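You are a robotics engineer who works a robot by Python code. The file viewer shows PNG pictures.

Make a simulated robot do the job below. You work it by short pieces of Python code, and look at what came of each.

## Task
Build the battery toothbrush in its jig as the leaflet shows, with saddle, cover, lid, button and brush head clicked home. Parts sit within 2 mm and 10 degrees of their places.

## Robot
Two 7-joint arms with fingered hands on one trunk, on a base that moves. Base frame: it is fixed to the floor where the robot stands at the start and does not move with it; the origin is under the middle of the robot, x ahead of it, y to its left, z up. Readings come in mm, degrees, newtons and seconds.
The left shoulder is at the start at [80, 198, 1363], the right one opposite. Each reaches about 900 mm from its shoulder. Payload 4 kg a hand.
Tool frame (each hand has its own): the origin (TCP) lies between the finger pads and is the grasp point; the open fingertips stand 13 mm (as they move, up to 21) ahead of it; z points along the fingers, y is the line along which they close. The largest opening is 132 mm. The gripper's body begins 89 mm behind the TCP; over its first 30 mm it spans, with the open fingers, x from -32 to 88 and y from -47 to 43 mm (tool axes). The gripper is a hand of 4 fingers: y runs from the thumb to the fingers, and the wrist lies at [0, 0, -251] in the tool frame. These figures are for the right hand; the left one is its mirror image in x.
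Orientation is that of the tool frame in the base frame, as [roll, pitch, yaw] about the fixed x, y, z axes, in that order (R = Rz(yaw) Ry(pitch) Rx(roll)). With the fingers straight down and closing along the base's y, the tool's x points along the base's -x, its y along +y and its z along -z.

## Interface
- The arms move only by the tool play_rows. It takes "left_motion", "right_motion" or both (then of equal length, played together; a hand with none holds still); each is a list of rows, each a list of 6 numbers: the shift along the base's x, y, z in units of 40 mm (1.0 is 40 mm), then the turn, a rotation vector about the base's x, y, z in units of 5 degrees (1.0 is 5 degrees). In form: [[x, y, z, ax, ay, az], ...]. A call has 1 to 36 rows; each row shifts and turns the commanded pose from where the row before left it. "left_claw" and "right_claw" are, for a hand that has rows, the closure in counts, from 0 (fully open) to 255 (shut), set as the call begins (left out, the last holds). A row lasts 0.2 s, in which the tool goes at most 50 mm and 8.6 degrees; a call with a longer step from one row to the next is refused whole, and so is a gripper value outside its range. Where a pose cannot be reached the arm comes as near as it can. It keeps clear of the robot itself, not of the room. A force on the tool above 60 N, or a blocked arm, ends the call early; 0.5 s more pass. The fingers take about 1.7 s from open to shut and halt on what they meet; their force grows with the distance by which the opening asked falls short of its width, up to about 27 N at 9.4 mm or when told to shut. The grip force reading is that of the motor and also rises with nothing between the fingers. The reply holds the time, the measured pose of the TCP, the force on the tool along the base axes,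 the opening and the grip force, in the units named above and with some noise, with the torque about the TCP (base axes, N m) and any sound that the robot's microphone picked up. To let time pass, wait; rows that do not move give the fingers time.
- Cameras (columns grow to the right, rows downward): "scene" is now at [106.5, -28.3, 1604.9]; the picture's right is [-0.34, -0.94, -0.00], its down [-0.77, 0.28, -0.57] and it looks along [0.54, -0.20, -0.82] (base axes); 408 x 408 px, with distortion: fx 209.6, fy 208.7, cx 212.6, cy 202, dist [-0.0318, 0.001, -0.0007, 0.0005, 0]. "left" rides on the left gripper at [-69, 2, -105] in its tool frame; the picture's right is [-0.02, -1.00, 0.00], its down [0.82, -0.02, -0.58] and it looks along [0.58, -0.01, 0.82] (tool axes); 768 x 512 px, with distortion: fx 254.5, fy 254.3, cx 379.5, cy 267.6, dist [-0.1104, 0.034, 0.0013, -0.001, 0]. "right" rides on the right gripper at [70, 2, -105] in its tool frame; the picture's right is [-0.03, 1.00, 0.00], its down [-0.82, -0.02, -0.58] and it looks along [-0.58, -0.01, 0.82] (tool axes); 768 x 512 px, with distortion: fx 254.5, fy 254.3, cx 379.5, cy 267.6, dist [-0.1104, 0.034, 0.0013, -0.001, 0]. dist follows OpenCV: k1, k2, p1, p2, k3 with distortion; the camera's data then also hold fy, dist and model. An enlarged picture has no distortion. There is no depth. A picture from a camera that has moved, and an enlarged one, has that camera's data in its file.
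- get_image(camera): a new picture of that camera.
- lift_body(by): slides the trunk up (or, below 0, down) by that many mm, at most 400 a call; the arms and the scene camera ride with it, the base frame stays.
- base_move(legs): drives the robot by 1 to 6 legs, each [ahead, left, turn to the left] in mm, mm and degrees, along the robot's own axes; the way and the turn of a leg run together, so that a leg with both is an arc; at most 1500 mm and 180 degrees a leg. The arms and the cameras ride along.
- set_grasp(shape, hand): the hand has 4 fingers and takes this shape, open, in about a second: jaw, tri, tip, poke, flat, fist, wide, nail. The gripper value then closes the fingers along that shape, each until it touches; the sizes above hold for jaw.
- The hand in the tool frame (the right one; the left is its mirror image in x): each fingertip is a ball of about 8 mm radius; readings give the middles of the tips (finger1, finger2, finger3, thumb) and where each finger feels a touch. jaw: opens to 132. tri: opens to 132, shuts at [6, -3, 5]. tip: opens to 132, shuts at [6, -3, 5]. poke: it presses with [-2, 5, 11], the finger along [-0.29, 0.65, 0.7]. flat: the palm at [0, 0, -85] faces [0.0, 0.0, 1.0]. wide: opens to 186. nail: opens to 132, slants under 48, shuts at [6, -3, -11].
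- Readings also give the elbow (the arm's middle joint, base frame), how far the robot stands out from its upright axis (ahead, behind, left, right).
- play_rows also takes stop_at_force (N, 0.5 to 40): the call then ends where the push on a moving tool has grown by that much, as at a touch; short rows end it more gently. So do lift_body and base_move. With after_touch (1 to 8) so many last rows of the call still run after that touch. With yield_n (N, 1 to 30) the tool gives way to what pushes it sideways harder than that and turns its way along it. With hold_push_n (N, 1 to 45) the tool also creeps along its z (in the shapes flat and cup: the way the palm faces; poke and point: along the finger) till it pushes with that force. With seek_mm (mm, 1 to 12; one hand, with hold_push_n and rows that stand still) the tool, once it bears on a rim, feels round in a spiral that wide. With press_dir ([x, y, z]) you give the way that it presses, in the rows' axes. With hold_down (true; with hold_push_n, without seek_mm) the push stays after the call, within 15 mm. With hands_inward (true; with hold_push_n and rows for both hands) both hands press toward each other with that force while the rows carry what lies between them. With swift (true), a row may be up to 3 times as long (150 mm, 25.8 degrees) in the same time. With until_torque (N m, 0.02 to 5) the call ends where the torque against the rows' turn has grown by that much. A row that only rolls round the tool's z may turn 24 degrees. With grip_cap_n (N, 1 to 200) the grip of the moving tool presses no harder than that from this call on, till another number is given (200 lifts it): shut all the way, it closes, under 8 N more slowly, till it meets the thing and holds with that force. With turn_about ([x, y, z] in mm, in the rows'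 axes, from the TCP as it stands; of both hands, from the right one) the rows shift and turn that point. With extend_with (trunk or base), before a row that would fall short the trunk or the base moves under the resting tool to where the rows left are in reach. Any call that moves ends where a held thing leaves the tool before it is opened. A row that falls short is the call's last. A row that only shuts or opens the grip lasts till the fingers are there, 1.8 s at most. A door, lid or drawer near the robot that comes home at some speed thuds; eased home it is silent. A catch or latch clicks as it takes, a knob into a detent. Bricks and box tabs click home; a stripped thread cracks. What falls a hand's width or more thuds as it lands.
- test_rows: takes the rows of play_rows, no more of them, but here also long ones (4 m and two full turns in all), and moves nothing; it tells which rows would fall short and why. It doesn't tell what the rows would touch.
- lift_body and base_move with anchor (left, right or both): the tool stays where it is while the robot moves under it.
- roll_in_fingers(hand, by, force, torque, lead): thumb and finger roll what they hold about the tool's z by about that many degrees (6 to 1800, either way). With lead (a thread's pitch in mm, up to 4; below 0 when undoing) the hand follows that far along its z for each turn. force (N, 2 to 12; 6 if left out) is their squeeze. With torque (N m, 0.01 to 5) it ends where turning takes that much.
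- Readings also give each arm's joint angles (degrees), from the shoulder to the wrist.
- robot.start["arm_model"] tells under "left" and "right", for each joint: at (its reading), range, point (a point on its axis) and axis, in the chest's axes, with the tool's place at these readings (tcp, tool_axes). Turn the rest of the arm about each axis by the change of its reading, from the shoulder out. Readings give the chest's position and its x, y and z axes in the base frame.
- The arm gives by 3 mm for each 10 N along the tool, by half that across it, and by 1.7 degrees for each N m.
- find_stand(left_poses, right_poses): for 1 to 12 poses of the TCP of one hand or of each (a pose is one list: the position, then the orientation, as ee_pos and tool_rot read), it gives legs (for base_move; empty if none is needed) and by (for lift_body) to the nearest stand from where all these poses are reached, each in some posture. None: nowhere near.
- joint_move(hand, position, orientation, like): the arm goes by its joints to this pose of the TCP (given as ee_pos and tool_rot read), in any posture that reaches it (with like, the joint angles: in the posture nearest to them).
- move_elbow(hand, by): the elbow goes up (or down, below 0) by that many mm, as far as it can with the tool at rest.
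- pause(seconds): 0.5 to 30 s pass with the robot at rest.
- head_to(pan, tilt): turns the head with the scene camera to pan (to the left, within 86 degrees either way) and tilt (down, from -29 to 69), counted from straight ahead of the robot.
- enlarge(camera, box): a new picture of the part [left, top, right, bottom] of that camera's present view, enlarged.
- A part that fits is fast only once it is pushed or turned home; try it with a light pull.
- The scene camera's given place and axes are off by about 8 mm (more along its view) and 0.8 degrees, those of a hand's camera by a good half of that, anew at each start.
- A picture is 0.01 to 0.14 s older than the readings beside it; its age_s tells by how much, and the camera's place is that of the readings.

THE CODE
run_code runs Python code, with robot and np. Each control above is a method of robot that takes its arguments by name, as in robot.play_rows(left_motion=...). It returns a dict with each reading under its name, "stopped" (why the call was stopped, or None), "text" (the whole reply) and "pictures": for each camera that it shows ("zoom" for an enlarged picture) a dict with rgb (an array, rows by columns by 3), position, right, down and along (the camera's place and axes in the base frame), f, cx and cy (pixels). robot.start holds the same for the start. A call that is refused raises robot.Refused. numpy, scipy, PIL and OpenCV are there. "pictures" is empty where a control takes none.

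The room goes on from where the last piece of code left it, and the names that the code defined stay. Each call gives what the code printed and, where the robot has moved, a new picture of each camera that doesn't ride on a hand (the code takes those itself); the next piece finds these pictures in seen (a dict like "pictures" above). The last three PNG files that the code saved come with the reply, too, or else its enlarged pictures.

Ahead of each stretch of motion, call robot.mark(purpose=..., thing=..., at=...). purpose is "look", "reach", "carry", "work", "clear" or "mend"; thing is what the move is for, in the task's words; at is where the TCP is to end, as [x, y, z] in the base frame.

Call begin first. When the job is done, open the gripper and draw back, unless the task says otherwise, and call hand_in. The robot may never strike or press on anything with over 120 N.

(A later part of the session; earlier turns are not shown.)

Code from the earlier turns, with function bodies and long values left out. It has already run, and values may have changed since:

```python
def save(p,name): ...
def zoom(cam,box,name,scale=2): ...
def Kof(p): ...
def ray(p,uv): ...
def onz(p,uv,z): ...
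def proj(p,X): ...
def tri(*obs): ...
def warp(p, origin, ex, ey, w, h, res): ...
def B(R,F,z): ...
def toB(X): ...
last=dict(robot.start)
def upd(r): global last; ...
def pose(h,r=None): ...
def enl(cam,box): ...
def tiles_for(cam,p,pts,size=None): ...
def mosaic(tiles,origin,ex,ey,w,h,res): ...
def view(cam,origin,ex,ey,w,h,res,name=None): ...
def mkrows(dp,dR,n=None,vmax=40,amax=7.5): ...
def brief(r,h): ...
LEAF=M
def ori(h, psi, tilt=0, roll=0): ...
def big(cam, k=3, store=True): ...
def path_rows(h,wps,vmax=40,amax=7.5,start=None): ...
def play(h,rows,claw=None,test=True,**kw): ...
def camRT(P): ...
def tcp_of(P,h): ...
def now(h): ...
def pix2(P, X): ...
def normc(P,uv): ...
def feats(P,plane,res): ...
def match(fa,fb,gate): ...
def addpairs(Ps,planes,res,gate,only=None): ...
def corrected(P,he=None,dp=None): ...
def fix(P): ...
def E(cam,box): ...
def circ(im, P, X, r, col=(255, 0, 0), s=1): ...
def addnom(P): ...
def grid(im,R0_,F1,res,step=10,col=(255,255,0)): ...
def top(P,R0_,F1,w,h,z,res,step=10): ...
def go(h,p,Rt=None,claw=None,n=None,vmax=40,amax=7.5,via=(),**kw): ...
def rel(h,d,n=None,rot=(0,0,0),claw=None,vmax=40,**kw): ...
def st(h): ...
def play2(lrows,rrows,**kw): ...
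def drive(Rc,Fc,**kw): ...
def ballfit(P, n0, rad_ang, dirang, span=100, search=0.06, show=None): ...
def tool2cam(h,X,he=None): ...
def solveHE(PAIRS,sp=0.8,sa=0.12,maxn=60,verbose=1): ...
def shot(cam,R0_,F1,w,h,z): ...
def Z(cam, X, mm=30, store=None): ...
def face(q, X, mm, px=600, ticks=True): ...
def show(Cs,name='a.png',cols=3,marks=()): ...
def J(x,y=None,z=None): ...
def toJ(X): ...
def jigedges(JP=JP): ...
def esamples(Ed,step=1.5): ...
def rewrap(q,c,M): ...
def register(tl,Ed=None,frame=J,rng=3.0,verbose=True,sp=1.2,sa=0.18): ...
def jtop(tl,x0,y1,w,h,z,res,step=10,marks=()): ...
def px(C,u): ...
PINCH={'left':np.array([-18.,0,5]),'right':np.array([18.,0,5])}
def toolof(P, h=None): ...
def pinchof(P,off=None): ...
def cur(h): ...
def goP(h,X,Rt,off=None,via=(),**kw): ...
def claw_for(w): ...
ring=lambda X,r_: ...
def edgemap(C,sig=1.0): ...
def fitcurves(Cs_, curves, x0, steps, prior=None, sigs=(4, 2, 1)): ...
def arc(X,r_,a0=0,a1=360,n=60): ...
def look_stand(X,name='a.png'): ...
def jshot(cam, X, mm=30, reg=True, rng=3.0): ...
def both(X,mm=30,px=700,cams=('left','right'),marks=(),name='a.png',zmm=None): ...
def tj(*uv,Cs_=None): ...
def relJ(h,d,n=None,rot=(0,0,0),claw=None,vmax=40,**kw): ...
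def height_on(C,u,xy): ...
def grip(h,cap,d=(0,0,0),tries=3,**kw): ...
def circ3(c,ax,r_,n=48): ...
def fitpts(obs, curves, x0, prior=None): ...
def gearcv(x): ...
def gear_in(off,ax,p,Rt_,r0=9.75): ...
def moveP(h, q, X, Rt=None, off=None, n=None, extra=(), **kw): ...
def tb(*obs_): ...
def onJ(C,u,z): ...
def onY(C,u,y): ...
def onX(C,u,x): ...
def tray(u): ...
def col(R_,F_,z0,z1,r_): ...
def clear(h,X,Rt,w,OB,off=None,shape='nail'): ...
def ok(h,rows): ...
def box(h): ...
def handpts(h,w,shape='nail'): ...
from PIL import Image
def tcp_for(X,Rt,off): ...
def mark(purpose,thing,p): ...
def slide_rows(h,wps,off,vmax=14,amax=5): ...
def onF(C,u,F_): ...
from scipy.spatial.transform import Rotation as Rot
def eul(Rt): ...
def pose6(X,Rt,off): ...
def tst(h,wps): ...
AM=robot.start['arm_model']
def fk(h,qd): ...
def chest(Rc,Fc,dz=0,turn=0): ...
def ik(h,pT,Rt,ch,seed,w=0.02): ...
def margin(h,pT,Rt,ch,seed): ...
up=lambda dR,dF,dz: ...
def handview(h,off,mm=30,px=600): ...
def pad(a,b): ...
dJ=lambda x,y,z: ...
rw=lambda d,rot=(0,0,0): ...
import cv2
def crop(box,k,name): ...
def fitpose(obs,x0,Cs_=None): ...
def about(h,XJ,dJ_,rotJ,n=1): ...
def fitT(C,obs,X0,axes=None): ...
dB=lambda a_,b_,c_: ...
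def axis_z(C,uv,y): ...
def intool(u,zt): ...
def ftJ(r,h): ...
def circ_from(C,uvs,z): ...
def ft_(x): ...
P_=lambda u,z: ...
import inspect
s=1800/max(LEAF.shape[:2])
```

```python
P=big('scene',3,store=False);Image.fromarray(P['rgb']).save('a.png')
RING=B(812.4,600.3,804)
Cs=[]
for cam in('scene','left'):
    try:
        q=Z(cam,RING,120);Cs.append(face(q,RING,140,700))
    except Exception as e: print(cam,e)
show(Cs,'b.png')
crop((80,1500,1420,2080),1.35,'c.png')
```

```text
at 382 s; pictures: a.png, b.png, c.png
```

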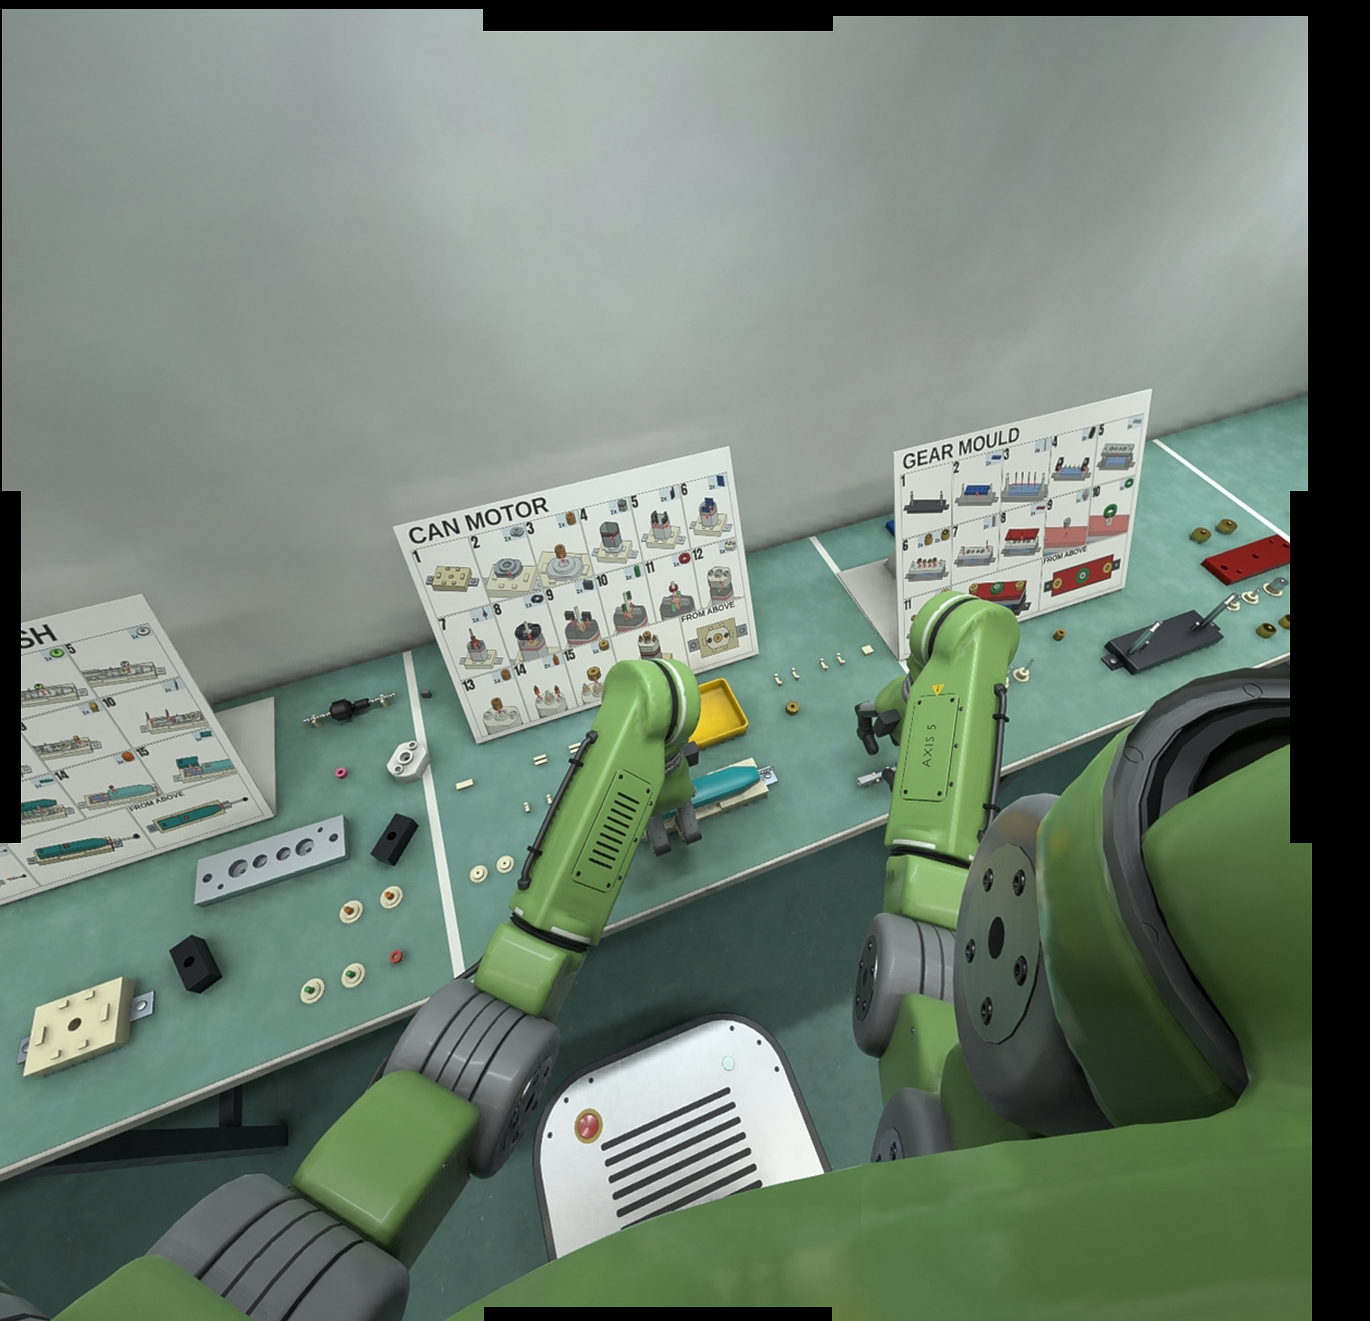

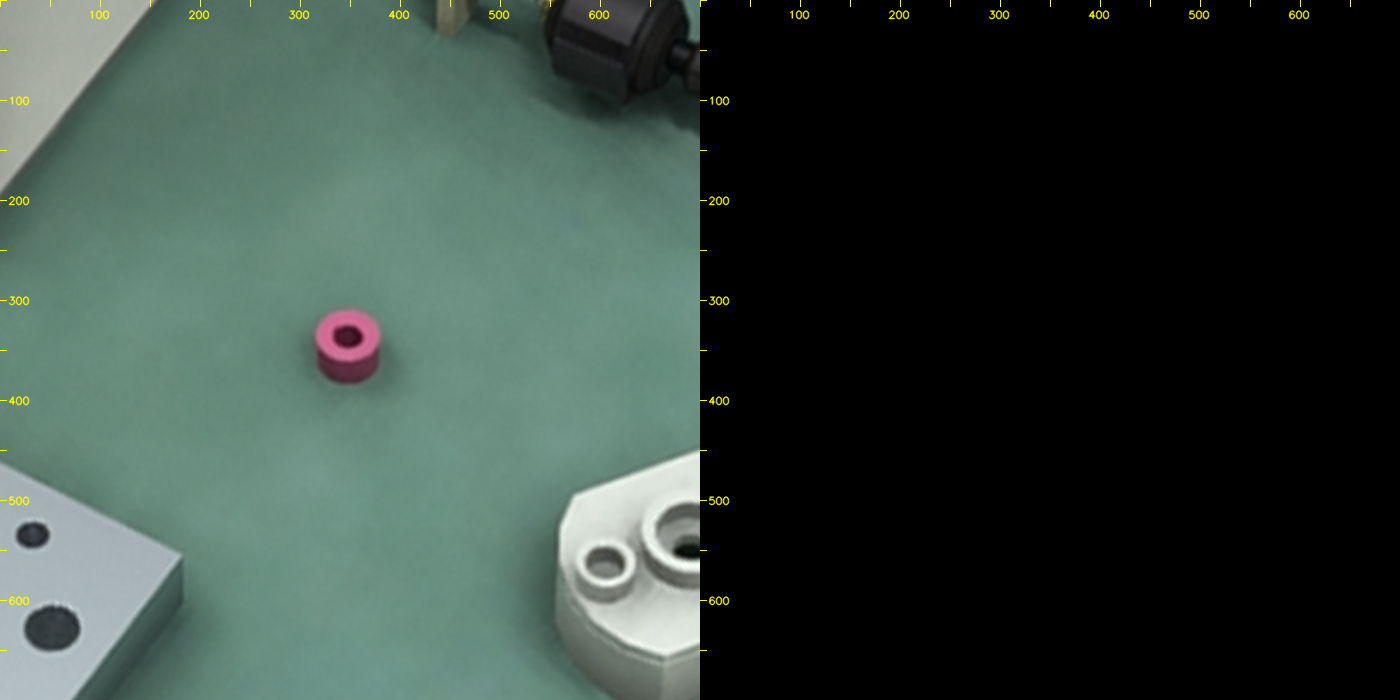

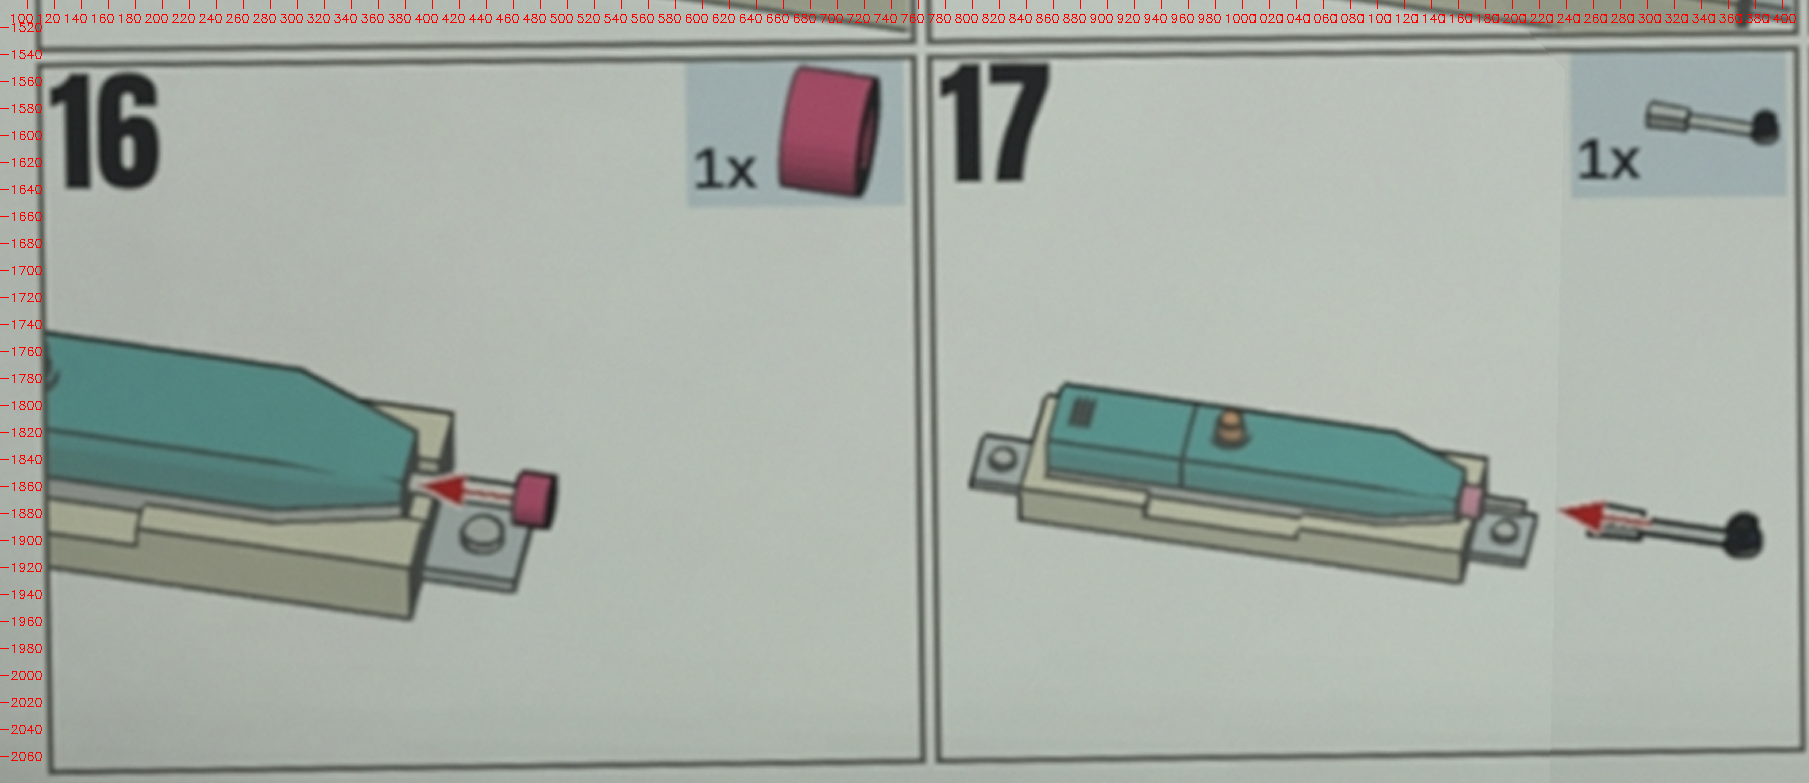

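```python
FAR={'left':np.array([18,0,-2.7]),'right':np.array([-18,0,-2.7])}
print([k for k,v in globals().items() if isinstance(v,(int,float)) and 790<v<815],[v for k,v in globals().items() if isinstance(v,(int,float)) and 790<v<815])
rng=np.random.default_rng(0)
def sols(h,pT,Rt,ch,n=10):
    lo,hi=np.array(AM[h]['range']).T;out=[]
    for k in range(n):
        s=lo+(hi-lo)*rng.uniform(.1,.9,7)
        q,res=margin(h,pT,Rt,ch,s)
        if res<2 and not any(np.abs(np.array(q)-o).max()<12 for o in out): out.append(np.array(q))
    return out
X=B(812.4,600.3,805.3)
for h,Rcs in(('left',[1077,950]),('right',[900,780,650])):
  for Rc in Rcs:
    for dz in(-46,-150):
        Rt=ori(h,177,-63);pT=tcp_for(X,Rt,FAR[h]);ch=chest(Rc,6,dz)
        for q in sols(h,pT,Rt,ch,14):
            el=toB(ch[0]+ch[1]@fk(h,q)[2][3]);print('pick',h,Rc,dz,q.tolist(),'elbow',el.round(0))
for h,Rcs in(('left',[1250,1400,1550]),('right',[1077,1180])):
  for Rc in Rcs:
    for dz in(-46,):
        Rt=ori(h,90.8,27);pT=tcp_for(J(180,0,8),Rt,FAR[h]);ch=chest(Rc,6,dz)
        for q in sols(h,pT,Rt,ch,14):
            el=toB(ch[0]+ch[1]@fk(h,q)[2][3]);print('place',h,Rc,dz,q.tolist(),'elbow',el.round(0))
```

```text
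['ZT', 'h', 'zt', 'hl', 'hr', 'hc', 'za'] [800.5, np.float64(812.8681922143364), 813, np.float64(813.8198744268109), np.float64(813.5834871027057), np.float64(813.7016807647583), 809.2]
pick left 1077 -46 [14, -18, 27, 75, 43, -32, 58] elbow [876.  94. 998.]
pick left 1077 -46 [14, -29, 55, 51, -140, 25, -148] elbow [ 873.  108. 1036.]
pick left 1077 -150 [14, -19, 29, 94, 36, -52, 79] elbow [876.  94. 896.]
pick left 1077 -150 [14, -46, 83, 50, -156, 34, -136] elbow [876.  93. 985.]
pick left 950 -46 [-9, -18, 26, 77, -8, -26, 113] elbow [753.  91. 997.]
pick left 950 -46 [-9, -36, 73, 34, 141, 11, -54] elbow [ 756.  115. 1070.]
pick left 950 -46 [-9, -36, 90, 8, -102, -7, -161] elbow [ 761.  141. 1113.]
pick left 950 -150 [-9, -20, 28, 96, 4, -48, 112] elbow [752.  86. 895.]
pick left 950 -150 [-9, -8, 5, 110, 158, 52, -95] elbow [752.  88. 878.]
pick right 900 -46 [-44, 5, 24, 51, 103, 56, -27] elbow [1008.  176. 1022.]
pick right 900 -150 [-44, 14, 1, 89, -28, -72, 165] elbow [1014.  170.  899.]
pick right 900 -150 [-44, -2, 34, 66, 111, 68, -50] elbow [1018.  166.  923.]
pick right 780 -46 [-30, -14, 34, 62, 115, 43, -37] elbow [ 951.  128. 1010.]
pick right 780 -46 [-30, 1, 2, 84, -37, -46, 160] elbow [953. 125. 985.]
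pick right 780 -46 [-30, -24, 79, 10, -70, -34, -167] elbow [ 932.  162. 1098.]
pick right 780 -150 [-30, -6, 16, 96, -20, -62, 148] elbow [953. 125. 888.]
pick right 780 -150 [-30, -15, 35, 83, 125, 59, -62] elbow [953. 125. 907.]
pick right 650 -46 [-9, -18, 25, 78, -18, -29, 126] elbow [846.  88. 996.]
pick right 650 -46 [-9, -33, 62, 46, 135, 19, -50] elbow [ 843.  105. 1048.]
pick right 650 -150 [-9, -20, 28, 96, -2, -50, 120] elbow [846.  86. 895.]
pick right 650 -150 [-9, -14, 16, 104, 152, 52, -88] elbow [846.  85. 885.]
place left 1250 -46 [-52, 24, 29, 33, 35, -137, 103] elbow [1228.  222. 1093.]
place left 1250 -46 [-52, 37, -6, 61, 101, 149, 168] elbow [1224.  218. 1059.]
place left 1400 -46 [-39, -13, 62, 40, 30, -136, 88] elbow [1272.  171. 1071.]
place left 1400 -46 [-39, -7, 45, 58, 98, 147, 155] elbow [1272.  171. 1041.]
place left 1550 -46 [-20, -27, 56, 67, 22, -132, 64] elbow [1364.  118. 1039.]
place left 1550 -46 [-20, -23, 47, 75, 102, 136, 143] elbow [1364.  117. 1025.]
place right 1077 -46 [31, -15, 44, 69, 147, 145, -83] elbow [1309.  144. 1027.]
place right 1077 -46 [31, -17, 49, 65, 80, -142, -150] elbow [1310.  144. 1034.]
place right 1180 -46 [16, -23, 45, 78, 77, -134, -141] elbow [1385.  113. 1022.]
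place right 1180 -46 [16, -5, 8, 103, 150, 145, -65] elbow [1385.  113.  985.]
at 382 s; pictures: none, as the robot has not moved
```

```python
for Rc in(1077,1000,950,900,850):
  for dz in(-46,-100):
    for psi in(175,):
        Rt=ori('right',psi,-63);pT=tcp_for(X,Rt,FAR['right']);ch=chest(Rc,6,dz)
        q,res=margin('right',pT,Rt,ch,[-44,5,24,51,103,56,-27]);pts=[toB(ch[0]+ch[1]@a).round(0) for a in fk('right',q)[2]]
        print(Rc,dz,psi,q,res,'elbow',pts[3],'wrist',pts[5])
def eul(Rt):return Rt.as_euler('xyz',degrees=True).tolist()
Rt=ori('right',175,-63);pT=tcp_for(X,Rt,FAR['right'])
r=robot.find_stand(right_poses=[list(pT)+eul(Rt),list(pT+[0,0,50])+eul(Rt)]);print({k:v for k,v in r.items() if k in('legs','by','text')})
print(toB(last['left_elbow']),toB(last['right_elbow']))
```

```text
1077 -46 175 [-56, 56, -12, 19, 90, 58, 0] 29.4 elbow [1040.  241. 1129.] wrist [828. 385. 958.]
1077 -100 175 [-57, 60, -12, 19, 91, 64, -6] 7.4 elbow [1027.  244. 1095.] wrist [803. 390. 942.]
1000 -46 175 [-53, 35, 4, 31, 93, 62, -11] 0.0 elbow [1013.  222. 1073.] wrist [794. 388. 935.]
1000 -100 175 [-53, 25, 16, 43, 99, 69, -28] 0.0 elbow [1030.  209. 1009.] wrist [791. 390. 941.]
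950 -46 175 [-49, 18, 15, 43, 98, 61, -20] 0.0 elbow [1016.  198. 1037.] wrist [799. 387. 929.]
950 -100 175 [-49, 12, 24, 51, 102, 67, -34] 0.0 elbow [1024.  191.  985.] wrist [795. 390. 934.]
900 -46 175 [-45, 7, 23, 50, 101, 58, -25] 0.0 elbow [1001.  180. 1024.] wrist [793. 388. 936.]
900 -100 175 [-45, 2, 30, 57, 106, 64, -38] 0.0 elbow [1008.  173.  973.] wrist [793. 388. 932.]
850 -46 175 [-40, -2, 28, 55, 105, 54, -29] 0.0 elbow [ 982.  161. 1015.] wrist [792. 387. 932.]
850 -100 175 [-40, -7, 34, 63, 110, 60, -42] 0.0 elbow [990. 151. 964.] wrist [794. 385. 929.]
{'text': 'legs: [[75.0, 75.0, 0.0]]\nby: -200.0', 'legs': [[75.0, 75.0, 0.0]], 'by': -200.0}
[ 973.96  176.6  1023.1 ] [1294.78  103.42 1052.4 ]
at 382 s; pictures: scene
```

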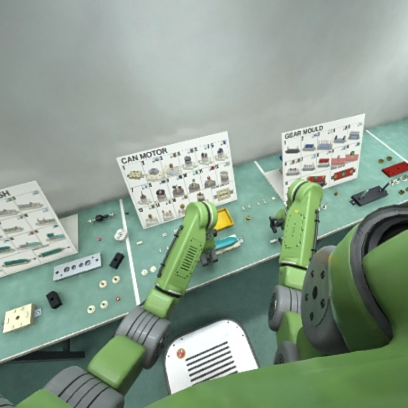

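```python
pl,Rl=now('left');pr,Rr=now('right')
RP=ori('right',175,-63)
lrows=path_rows('left',[(pl+[0,0,30],Rl,2),(B(1160,396,885),ori('left',-86,0),1),(B(1040,370,925),ori('left',-72,0),3),(B(790,330,935),ori('left',-45,5),7)],vmax=42,start=(pl,Rl))
rrows=path_rows('right',[(B(1460,355,875),ori('right',96,-6),2),(B(1260,430,900),ori('right',135,-38),7),(B(1002,525,890),RP,8)],vmax=42,amax=8,start=(pr,Rr))
print(len(lrows),len(rrows))
def sim(h,rows,start,ch,q):
    p,Rt=start
    for k,r_ in enumerate(rows):
        p=p+np.array(r_[:3])*40;Rt=Rot.from_rotvec(np.array(r_[3:])*5,degrees=True)*Rt
        q,res=ik(h,p,Rt,ch,q);pts=[toB(ch[0]+ch[1]@a).round(0) for a in fk(h,q)[2]]
        print(k,q.astype(int).tolist(),res,'tcp',toB(p).round(0),'el',pts[3],'wr',pts[5])
ch=chest(1077,6,-46)
sim('right',rrows,(pr,Rr),ch,last['right_joint angles'])
a,b=pad(lrows,rrows)
print(robot.test_rows(left_motion=a,right_motion=b)['text'])
```

```text
13 17
0 [34, -36, 67, 75, 129, 132, -86] 0.0 tcp [1469.  353.  860.] el [1284.   99. 1057.] wr [1454.  351. 1107.]
1 [31, -39, 70, 78, 126, 133, -87] 0.0 tcp [1460.  355.  875.] el [1280.   94. 1062.] wr [1434.  351. 1128.]
2 [23, -42, 68, 84, 126, 128, -83] 0.0 tcp [1431.  366.  879.] el [1271.   78. 1058.] wr [1388.  353. 1129.]
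3 [15, -45, 66, 89, 125, 124, -78] 0.0 tcp [1403.  376.  882.] el [1267.   60. 1056.] wr [1344.  349. 1127.]
4 [6, -47, 64, 92, 123, 120, -73] 0.0 tcp [1374.  387.  886.] el [1269.   45. 1054.] wr [1301.  343. 1119.]
5 [-3, -47, 63, 94, 120, 117, -69] 0.0 tcp [1346.  398.  889.] el [1276.   42. 1052.] wr [1260.  341. 1123.]
6 [-12, -47, 62, 94, 116, 116, -65] 0.0 tcp [1317.  409.  893.] el [1283.   40. 1051.] wr [1220.  334. 1117.]
7 [-20, -46, 61, 93, 111, 114, -63] 0.0 tcp [1289.  419.  896.] el [1288.   44. 1049.] wr [1185.  327. 1109.]
8 [-27, -44, 60, 90, 107, 113, -61] 0.0 tcp [1260.  430.  900.] el [1290.   52. 1046.] wr [1152.  322. 1096.]
9 [-33, -42, 58, 89, 106, 110, -57] 0.0 tcp [1228.  442.  899.] el [1291.   58. 1042.] wr [1125.  313. 1086.]
10 [-38, -39, 56, 87, 105, 106, -54] 0.0 tcp [1195.  454.  897.] el [1287.   67. 1038.] wr [1100.  307. 1077.]
11 [-42, -36, 54, 84, 104, 102, -52] 0.0 tcp [1163.  466.  896.] el [1282.   75. 1034.] wr [1077.  302. 1062.]
12 [-46, -32, 52, 82, 104, 98, -49] 0.0 tcp [1131.  477.  895.] el [1272.   86. 1030.] wr [1052.  298. 1059.]
13 [-48, -29, 49, 79, 103, 93, -47] 0.0 tcp [1099.  489.  894.] el [1266.   91. 1026.] wr [1038.  296. 1038.]
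14 [-50, -25, 47, 76, 103, 87, -45] 0.0 tcp [1066.  501.  892.] el [1254.  100. 1024.] wr [1019.  298. 1031.]
15 [-52, -21, 44, 72, 102, 82, -43] 0.0 tcp [1034.  513.  891.] el [1243.  108. 1021.] wr [1001.  297. 1012.]
16 [-53, -16, 41, 69, 102, 75, -40] 0.0 tcp [1002.  525.  890.] el [1228.  119. 1020.] wr [ 983.  303. 1005.]
left hand would fall short: row 11, 12, 13 (row 11: the arm would meet the robot's body; short by 6.0 mm and 1.0 degrees; the last pose is in reach with the trunk moved by 50.0 mm; with extend_with the robot looks for a place from which the rows are in reach)
left fingertips at the last pose, as now bent (base frame): [[592.0, -609.0, 943.0], [625.0, -622.0, 946.0], [645.0, -571.0, 946.0], [610.0, -558.0, 943.0]]
right fingertips at the last pose, as now bent (base frame): [[890.0, -722.0, 912.0], [875.0, -727.0, 880.0], [862.0, -691.0, 880.0], [878.0, -686.0, 913.0]]
at 382 s; pictures: scene
```

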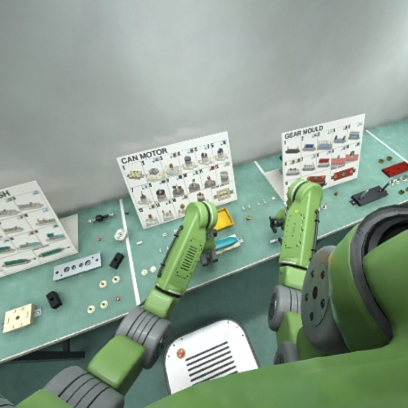

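```python
lrows=path_rows('left',[(pl+[0,0,32],Rl,2),(B(1160,402,882),ori('left',-86,0),1),(B(1040,410,905),ori('left',-75,0),3),(B(770,410,905),ori('left',-50,5),7)],vmax=42,start=(pl,Rl))
rrows=path_rows('right',[(B(1462,360,875),ori('right',96,-5),2),(B(1260,450,895),ori('right',135,-37),7),(B(1002,525,890),RP,8)],vmax=42,amax=8,start=(pr,Rr))
a,b=pad(lrows,rrows)
t=robot.test_rows(left_motion=a,right_motion=b)['text'];print(t)
if 'would fall short' not in t:
    mark('reach','pink ring',B(812,525,890))
    r=play2(a,b,right_claw=claw_for(16))
    print(r['right_joint angles'],r['left_joint angles'],r['chest position'])
```

```text
every row is in reach
left fingertips at the last pose, as now bent (base frame): [[656.0, -555.0, 913.0], [688.0, -571.0, 916.0], [712.0, -522.0, 916.0], [679.0, -506.0, 913.0]]
right fingertips at the last pose, as now bent (base frame): [[890.0, -722.0, 912.0], [875.0, -727.0, 880.0], [863.0, -691.0, 880.0], [878.0, -686.0, 913.0]]
t=386.6 left B=[770.78 408.66 903.5 ] rot=[-180.   -5.  -26.] F=[-0.46 -0.78  0.1 ] w=37.3 g=0.0 stop=None left joints allow a turn about the tool's z of: [100.0, -220.0] | right joints allow a turn about the tool's z of: [220.0, -140.0]
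t=386.6 right B=[1002.55  525.91  891.4 ] rot=[179.8 -63.1  19. ] F=[-0.4  -0.15  0.6 ] w=14.9 g=0.1 stop=None left joints allow a turn about the tool's z of: [100.0, -220.0] | right joints allow a turn about the tool's z of: [220.0, -140.0]
[-52.9, -12.7, 35.3, 73.3, 101.8, 76.5, -42.9] [22.0, -27.3, 62.4, 81.6, 120.2, 153.6, -44.3] [437.6, -984.0, 1315.7]
at 387 s; pictures: scene
```

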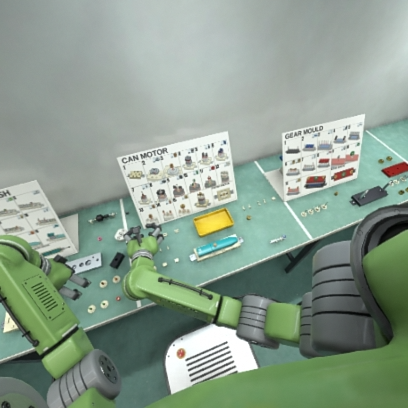

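```python
mark('reach','pink ring',B(812,525,890))
r=drive(887,0)
st('left');st('right')
P=big('left',2,store=False);Image.fromarray(P['rgb']).save('a.png')
P=big('right',2,store=False);Image.fromarray(P['rgb']).save('b.png')
```

```text
base [886.43  -0.2    0.  ] -0.26861666879928947 None
left TCP [577.8  407.68 902.96] psi,tilt,roll [-49.63   5.01  -0.04]
right TCP [809.15 526.55 891.15] psi,tilt,roll [175.54 -63.18   0.48]
at 389 s; pictures: scene, a.png, b.png
```

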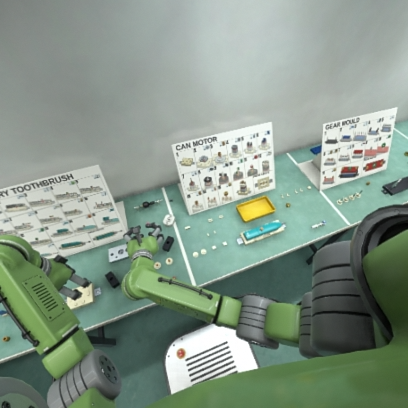

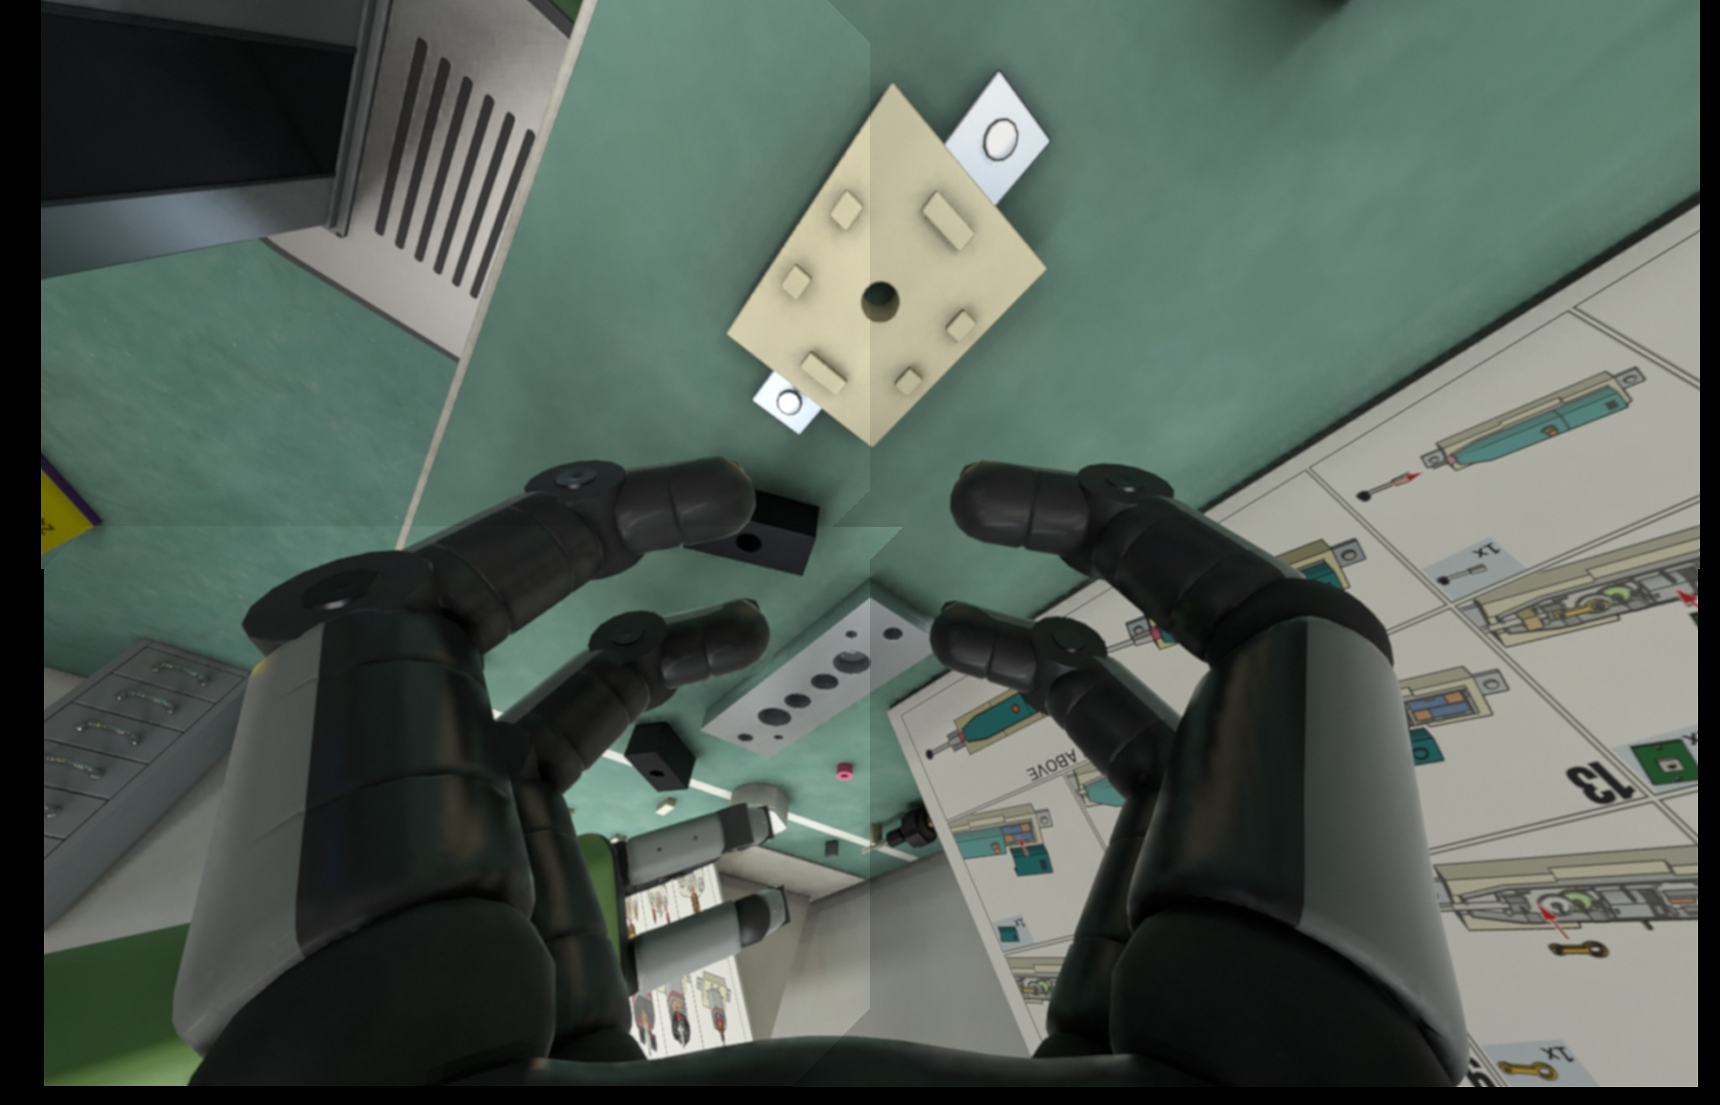

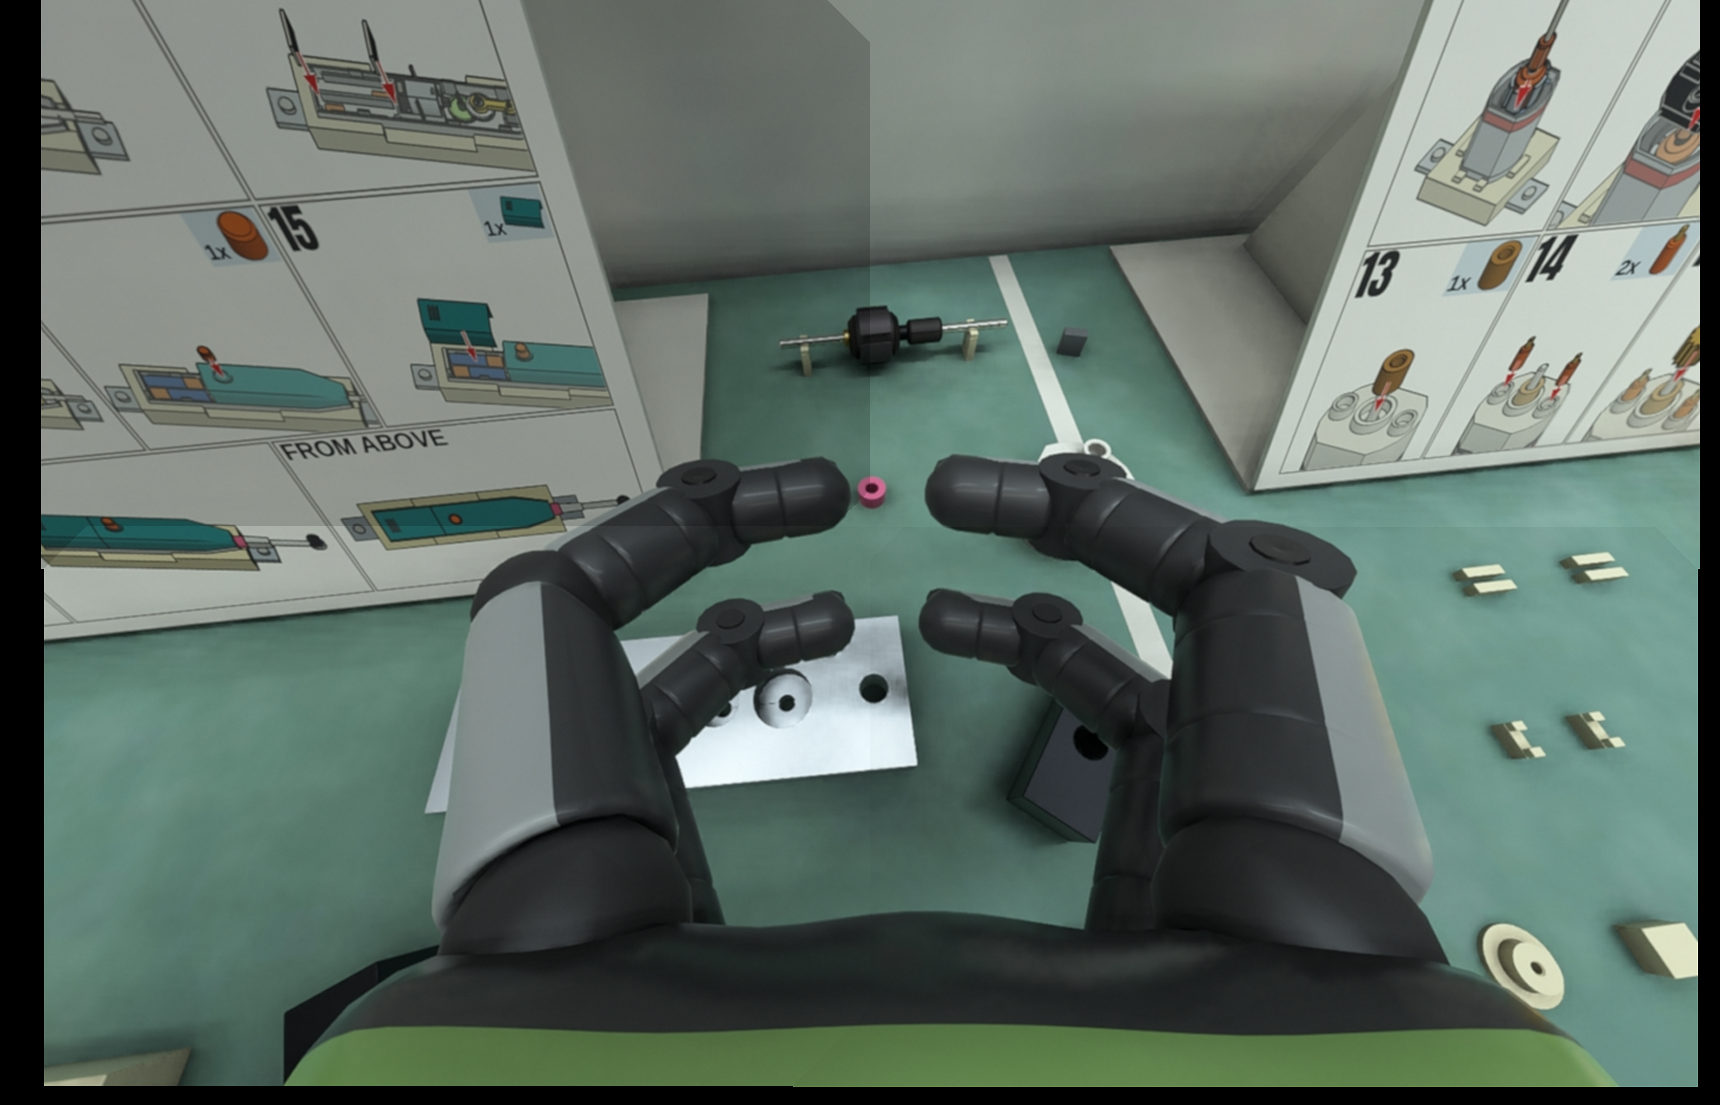

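```python
pr,Rr=now('right')
Xf=pr+Rr.apply([-18,0,-45])
q=Z('left',Xf,170);Cf=face(q,Xf,170,1100)
mk=[pr+Rr.apply(a) for a in([-18,-15.5,-11],[-18,15.5,-11],[-18,-40,-18],[-18,-60,-50],[-18,-50,-100],[-35,-60,-50],[-35,-50,-100],[-32,-47,-89])]
show([Cf],'a.png',marks=mk)
qs=[Z(c,RING,30) for c in('left','right')];Cs=[face(q,RING,30,700) for q in qs];show(Cs,'b.png')
```

```text
at 389 s; pictures: a.png, b.png
```

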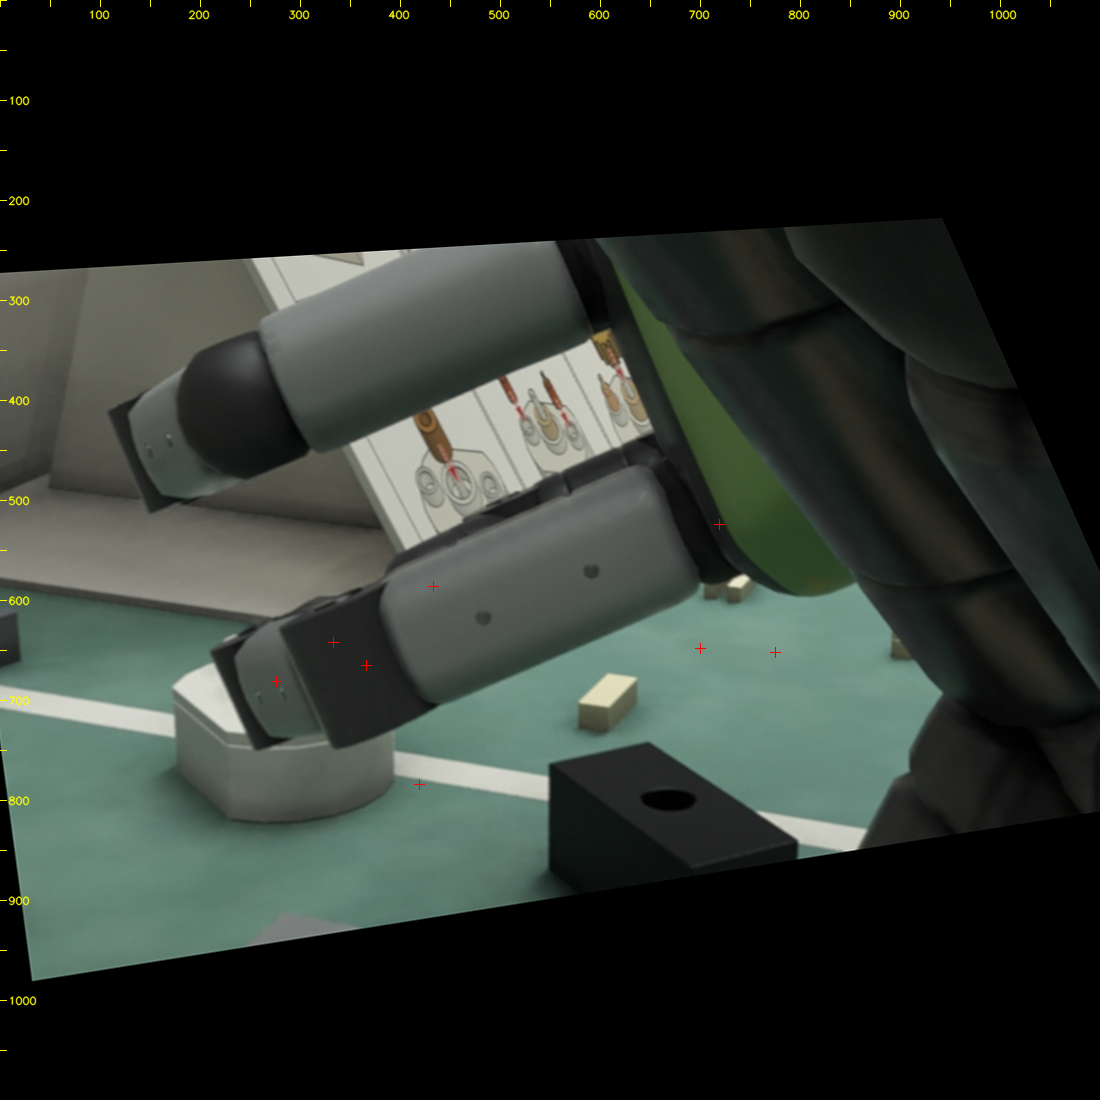

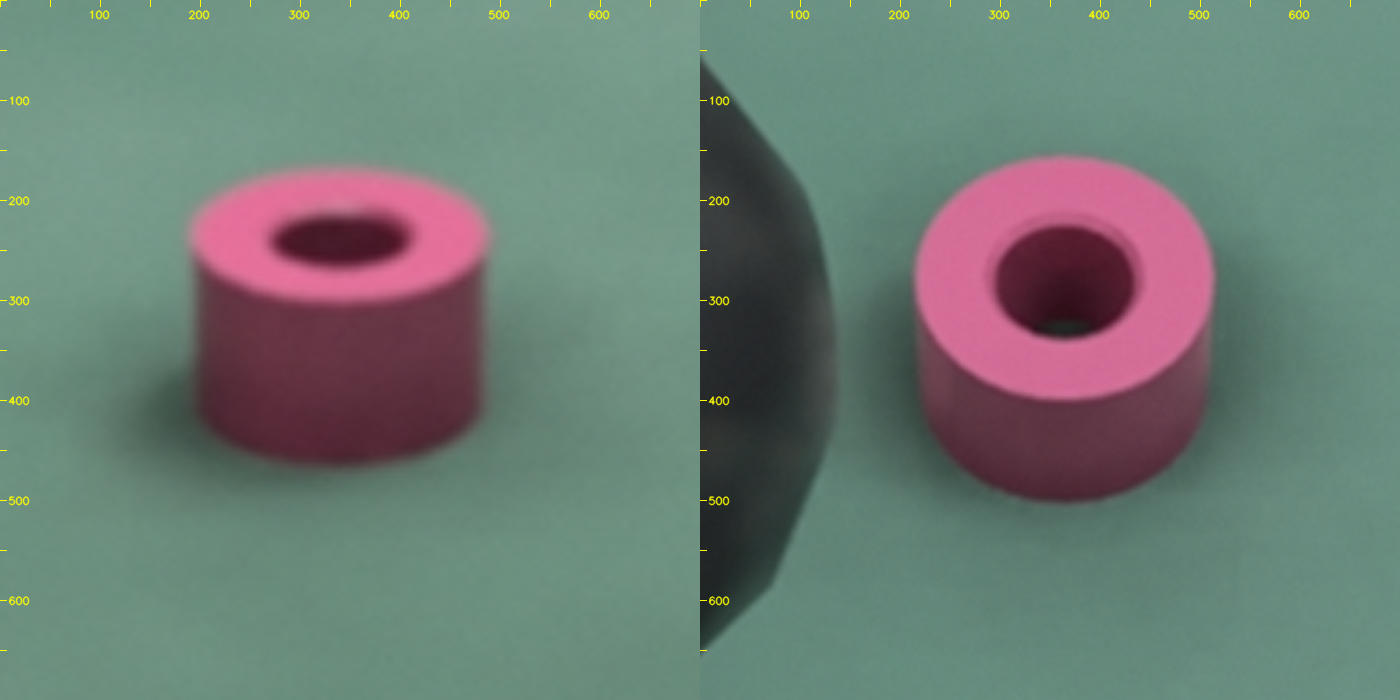

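```python
Xt,e=tri((Cs[0],(339,234)),(Cs[1],(364.5,276.5)));print('top centre',toB(Xt),e)
for C,u,v in((Cs[0],(191,234),(488,234)),(Cs[1],(215,276),(514,276)),(Cs[1],(294,282),(435,282))):
    print('dia',np.linalg.norm(onz(C,u,Xt[2])-onz(C,v,Xt[2])))
print('right on 808.4',toB(onz(Cs[1],(364.5,276.5),808.4)),'left',toB(onz(Cs[0],(339,234),808.4)))
# finger joints in the tool frame
Pf=fix(P);pT,RT=toolof(P)
def ontool(C,u,x,pT,RT):
    o,v=ray(C,u);o=RT.inv().apply(o-pT);v=RT.inv().apply(v);return o+v*(x-o[0])/v[0]
for n,u,x in(('PIP near',(1280,548),27.5),('PIP outer',(1356,575),27.5),('DIP near',(1082,467),26),('DIP outer',(1125,470),26),('DIP far',(1048,614),-10),('DIP far L',(730,618),-10),('ball far R in',(919,622),-18),('ball far L in',(854,624),-18),('nail far R',(931,593),-18),('nail far L',(842,594),-18)):
    print(n,ontool(Pf,u,x,pT,RT).round(1))
print(last['right_fingertips'])
q=Z('scene',B(820,570,810),260);Csn=face(q,B(820,570,810),240,1000)
def outline(psi,zN=805.7):
    Rt=ori('right',psi,-63);pT=tcp_for(B(812.4,600.3,zN),Rt,FAR['right'])
    out=[]
    for s in(1,-1):
        out.append(np.array([pT+Rt.apply([x,s*y,z]) for x,y,z in([-26,10,-9],[-26,42,-9],[-27.5,62,-32],[-27.5,68,-45],[-29,62,-90],[-32,47,-100],[-32,0,-100])]))
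    return out
for o in outline(169):print(np.array([toB(a) for a in o]).round(0).tolist())
show([Csn],'a.png')
```

```text
top centre [812.98 601.01 808.85] [0.33, 0.33]
dia 12.699285406342902
dia 12.613754062456698
dia 5.943854031891237
right on 808.4 [813.1  600.95 808.4 ] left [813.87 602.09 808.4 ]
PIP near [ 27.5  54.4 -45.7]
PIP outer [ 27.5  60.  -52.1]
DIP near [ 26.   37.5 -15.2]
DIP outer [ 26.  45. -17.]
DIP far [-10.   36.8 -17.4]
DIP far L [-10.  -37.1 -16.8]
ball far R in [-18.    8.  -10.7]
ball far L in [-18.   -8.3 -11. ]
nail far R [-18.   12.3   0.6]
nail far L [-18.  -11.8   0.8]
[[18.3, 16.1, -10.9], [-18.4, 16.0, -10.9], [-18.0, -16.2, -10.8], [18.7, -16.2, -11.1]]
[[820.0, 589.0, 801.0], [852.0, 583.0, 801.0], [867.0, 559.0, 811.0], [871.0, 546.0, 816.0], [857.0, 507.0, 836.0], [841.0, 500.0, 837.0], [795.0, 509.0, 837.0]]
[[801.0, 593.0, 801.0], [769.0, 599.0, 801.0], [746.0, 582.0, 811.0], [738.0, 572.0, 816.0], [736.0, 531.0, 836.0], [749.0, 518.0, 837.0], [795.0, 509.0, 837.0]]
at 389 s; pictures: a.png
```

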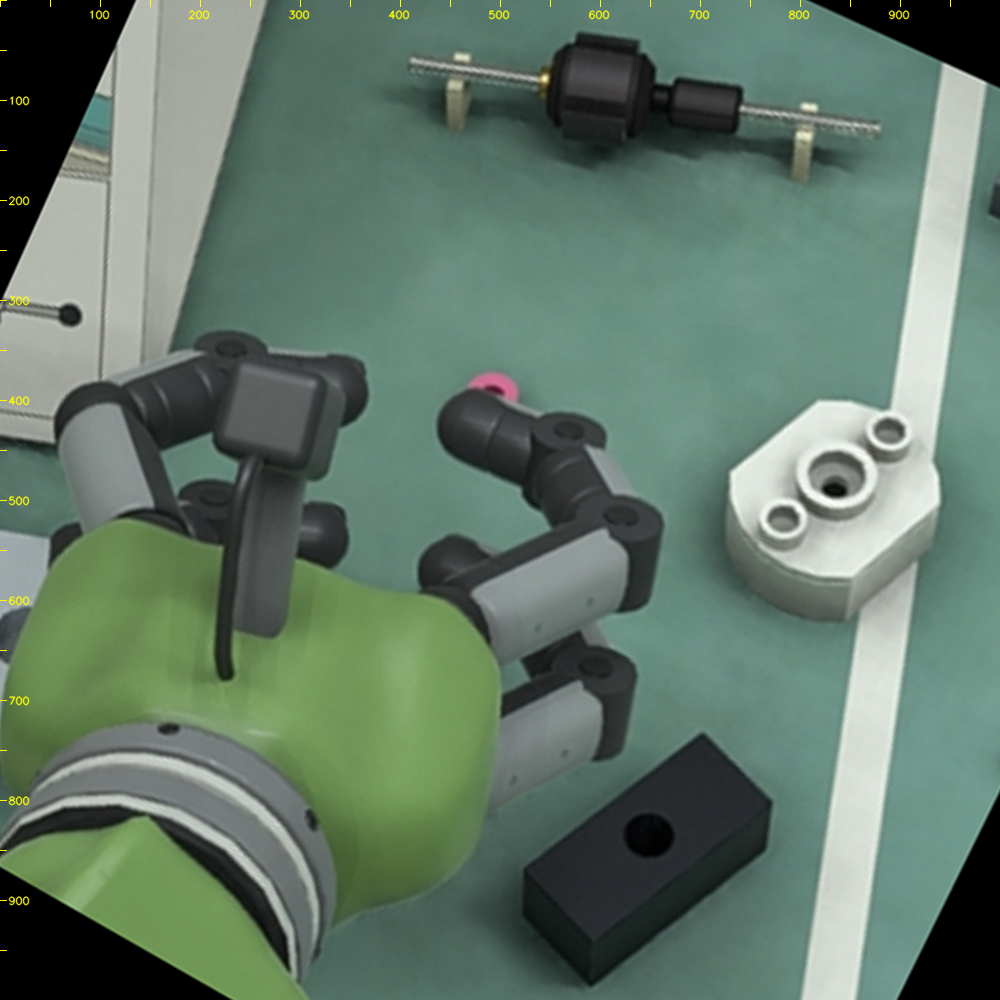

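```python
off=toB(onz(Csn,(492,389),808.4))-[813.1,601,808.4];print('scene offset',off)
for u in((730,472),(820,401),(728,545),(760,590),(800,613),(850,618),(936,545)):
    z=819 if u[1]<480 else 800.5
    print(u,(toB(onz(Csn,u,z))-off).round(1))
print('leaflet corner',toB(onz(Csn,(140,452),800.5))-off,'foot edge',toB(onz(Csn,(175,345),801))-off,toB(onz(Csn,(265,0),801))-off)
print('black',[ (toB(onz(Csn,u,825))-off).round(0).tolist() for u in((703,734),(772,802),(592,937),(524,870))])
print('alu',toB(onz(Pf,(898,617),816)),toB(onz(Pf,(917,765),816)),toB(onz(Pf,(640,637),816)))
```

```text
scene offset [-1.31  0.99  0.  ]
(730, 472) [874.8 581.7 819. ]
(820, 401) [892.8 606.  819. ]
(728, 545) [876.7 572.8 800.5]
(760, 590) [886.3 561.9 800.5]
(800, 613) [896.6 557.4 800.5]
(850, 618) [908.5 558.4 800.5]
(936, 545) [925.9 582.6 800.5]
leaflet corner [731.08 571.23 800.5 ] foot edge [731.99 603.45 801.  ] [728.79 715.94 801.  ]
black [[880.0, 507.0, 825.0], [898.0, 493.0, 825.0], [865.0, 453.0, 825.0], [847.0, 466.0, 825.0]]
alu [816.31 534.07 816.  ] [815.89 480.86 816.  ] [716.89 536.12 816.  ]
at 389 s; pictures: none, as the robot has not moved
```

```python
RP=ori('right',173,-63);pdir=RP.apply([np.cos(np.radians(63)),0,np.sin(np.radians(63))]);print(toB(pdir))
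XN=B(813.1,601.0,805.8)-0.6*pdir
pG=tcp_for(XN,RP,FAR['right'])
mark('reach','pink ring',pG)
rows=path_rows('right',[(pG+[0,0,36]-10*pdir,RP,3),(pG+[0,0,15],RP,2)],start=now('right'))
r=play('right',rows);st('right')
qs=[Z(c,B(813,601,812),48) for c in('left','right')];Cs=[face(q,B(813,601,812),48,800) for q in qs]
show(Cs,'b.png',marks=[pinchof(qs[1],FAR['right']+[0,s*13.4,0]) for s in(1,-1)])
q=Z('scene',B(812,570,810),260);show([face(q,B(812,570,810),240,900)],'a.png')
```

```text
[ 0.12  0.99 -0.  ]
t=390.7 right B=[813.78 608.89 836.9 ] rot=[179.9 -62.6  17. ] F=[ 0.15  0.59 -1.  ] w=14.9 g=0.0 stop=None right joints allow a turn about the tool's z of: [200.0, -160.0]
right TCP [815.53 609.36 835.81] psi,tilt,roll [173.36 -62.77   0.29]
at 391 s; pictures: scene, b.png, a.png
```

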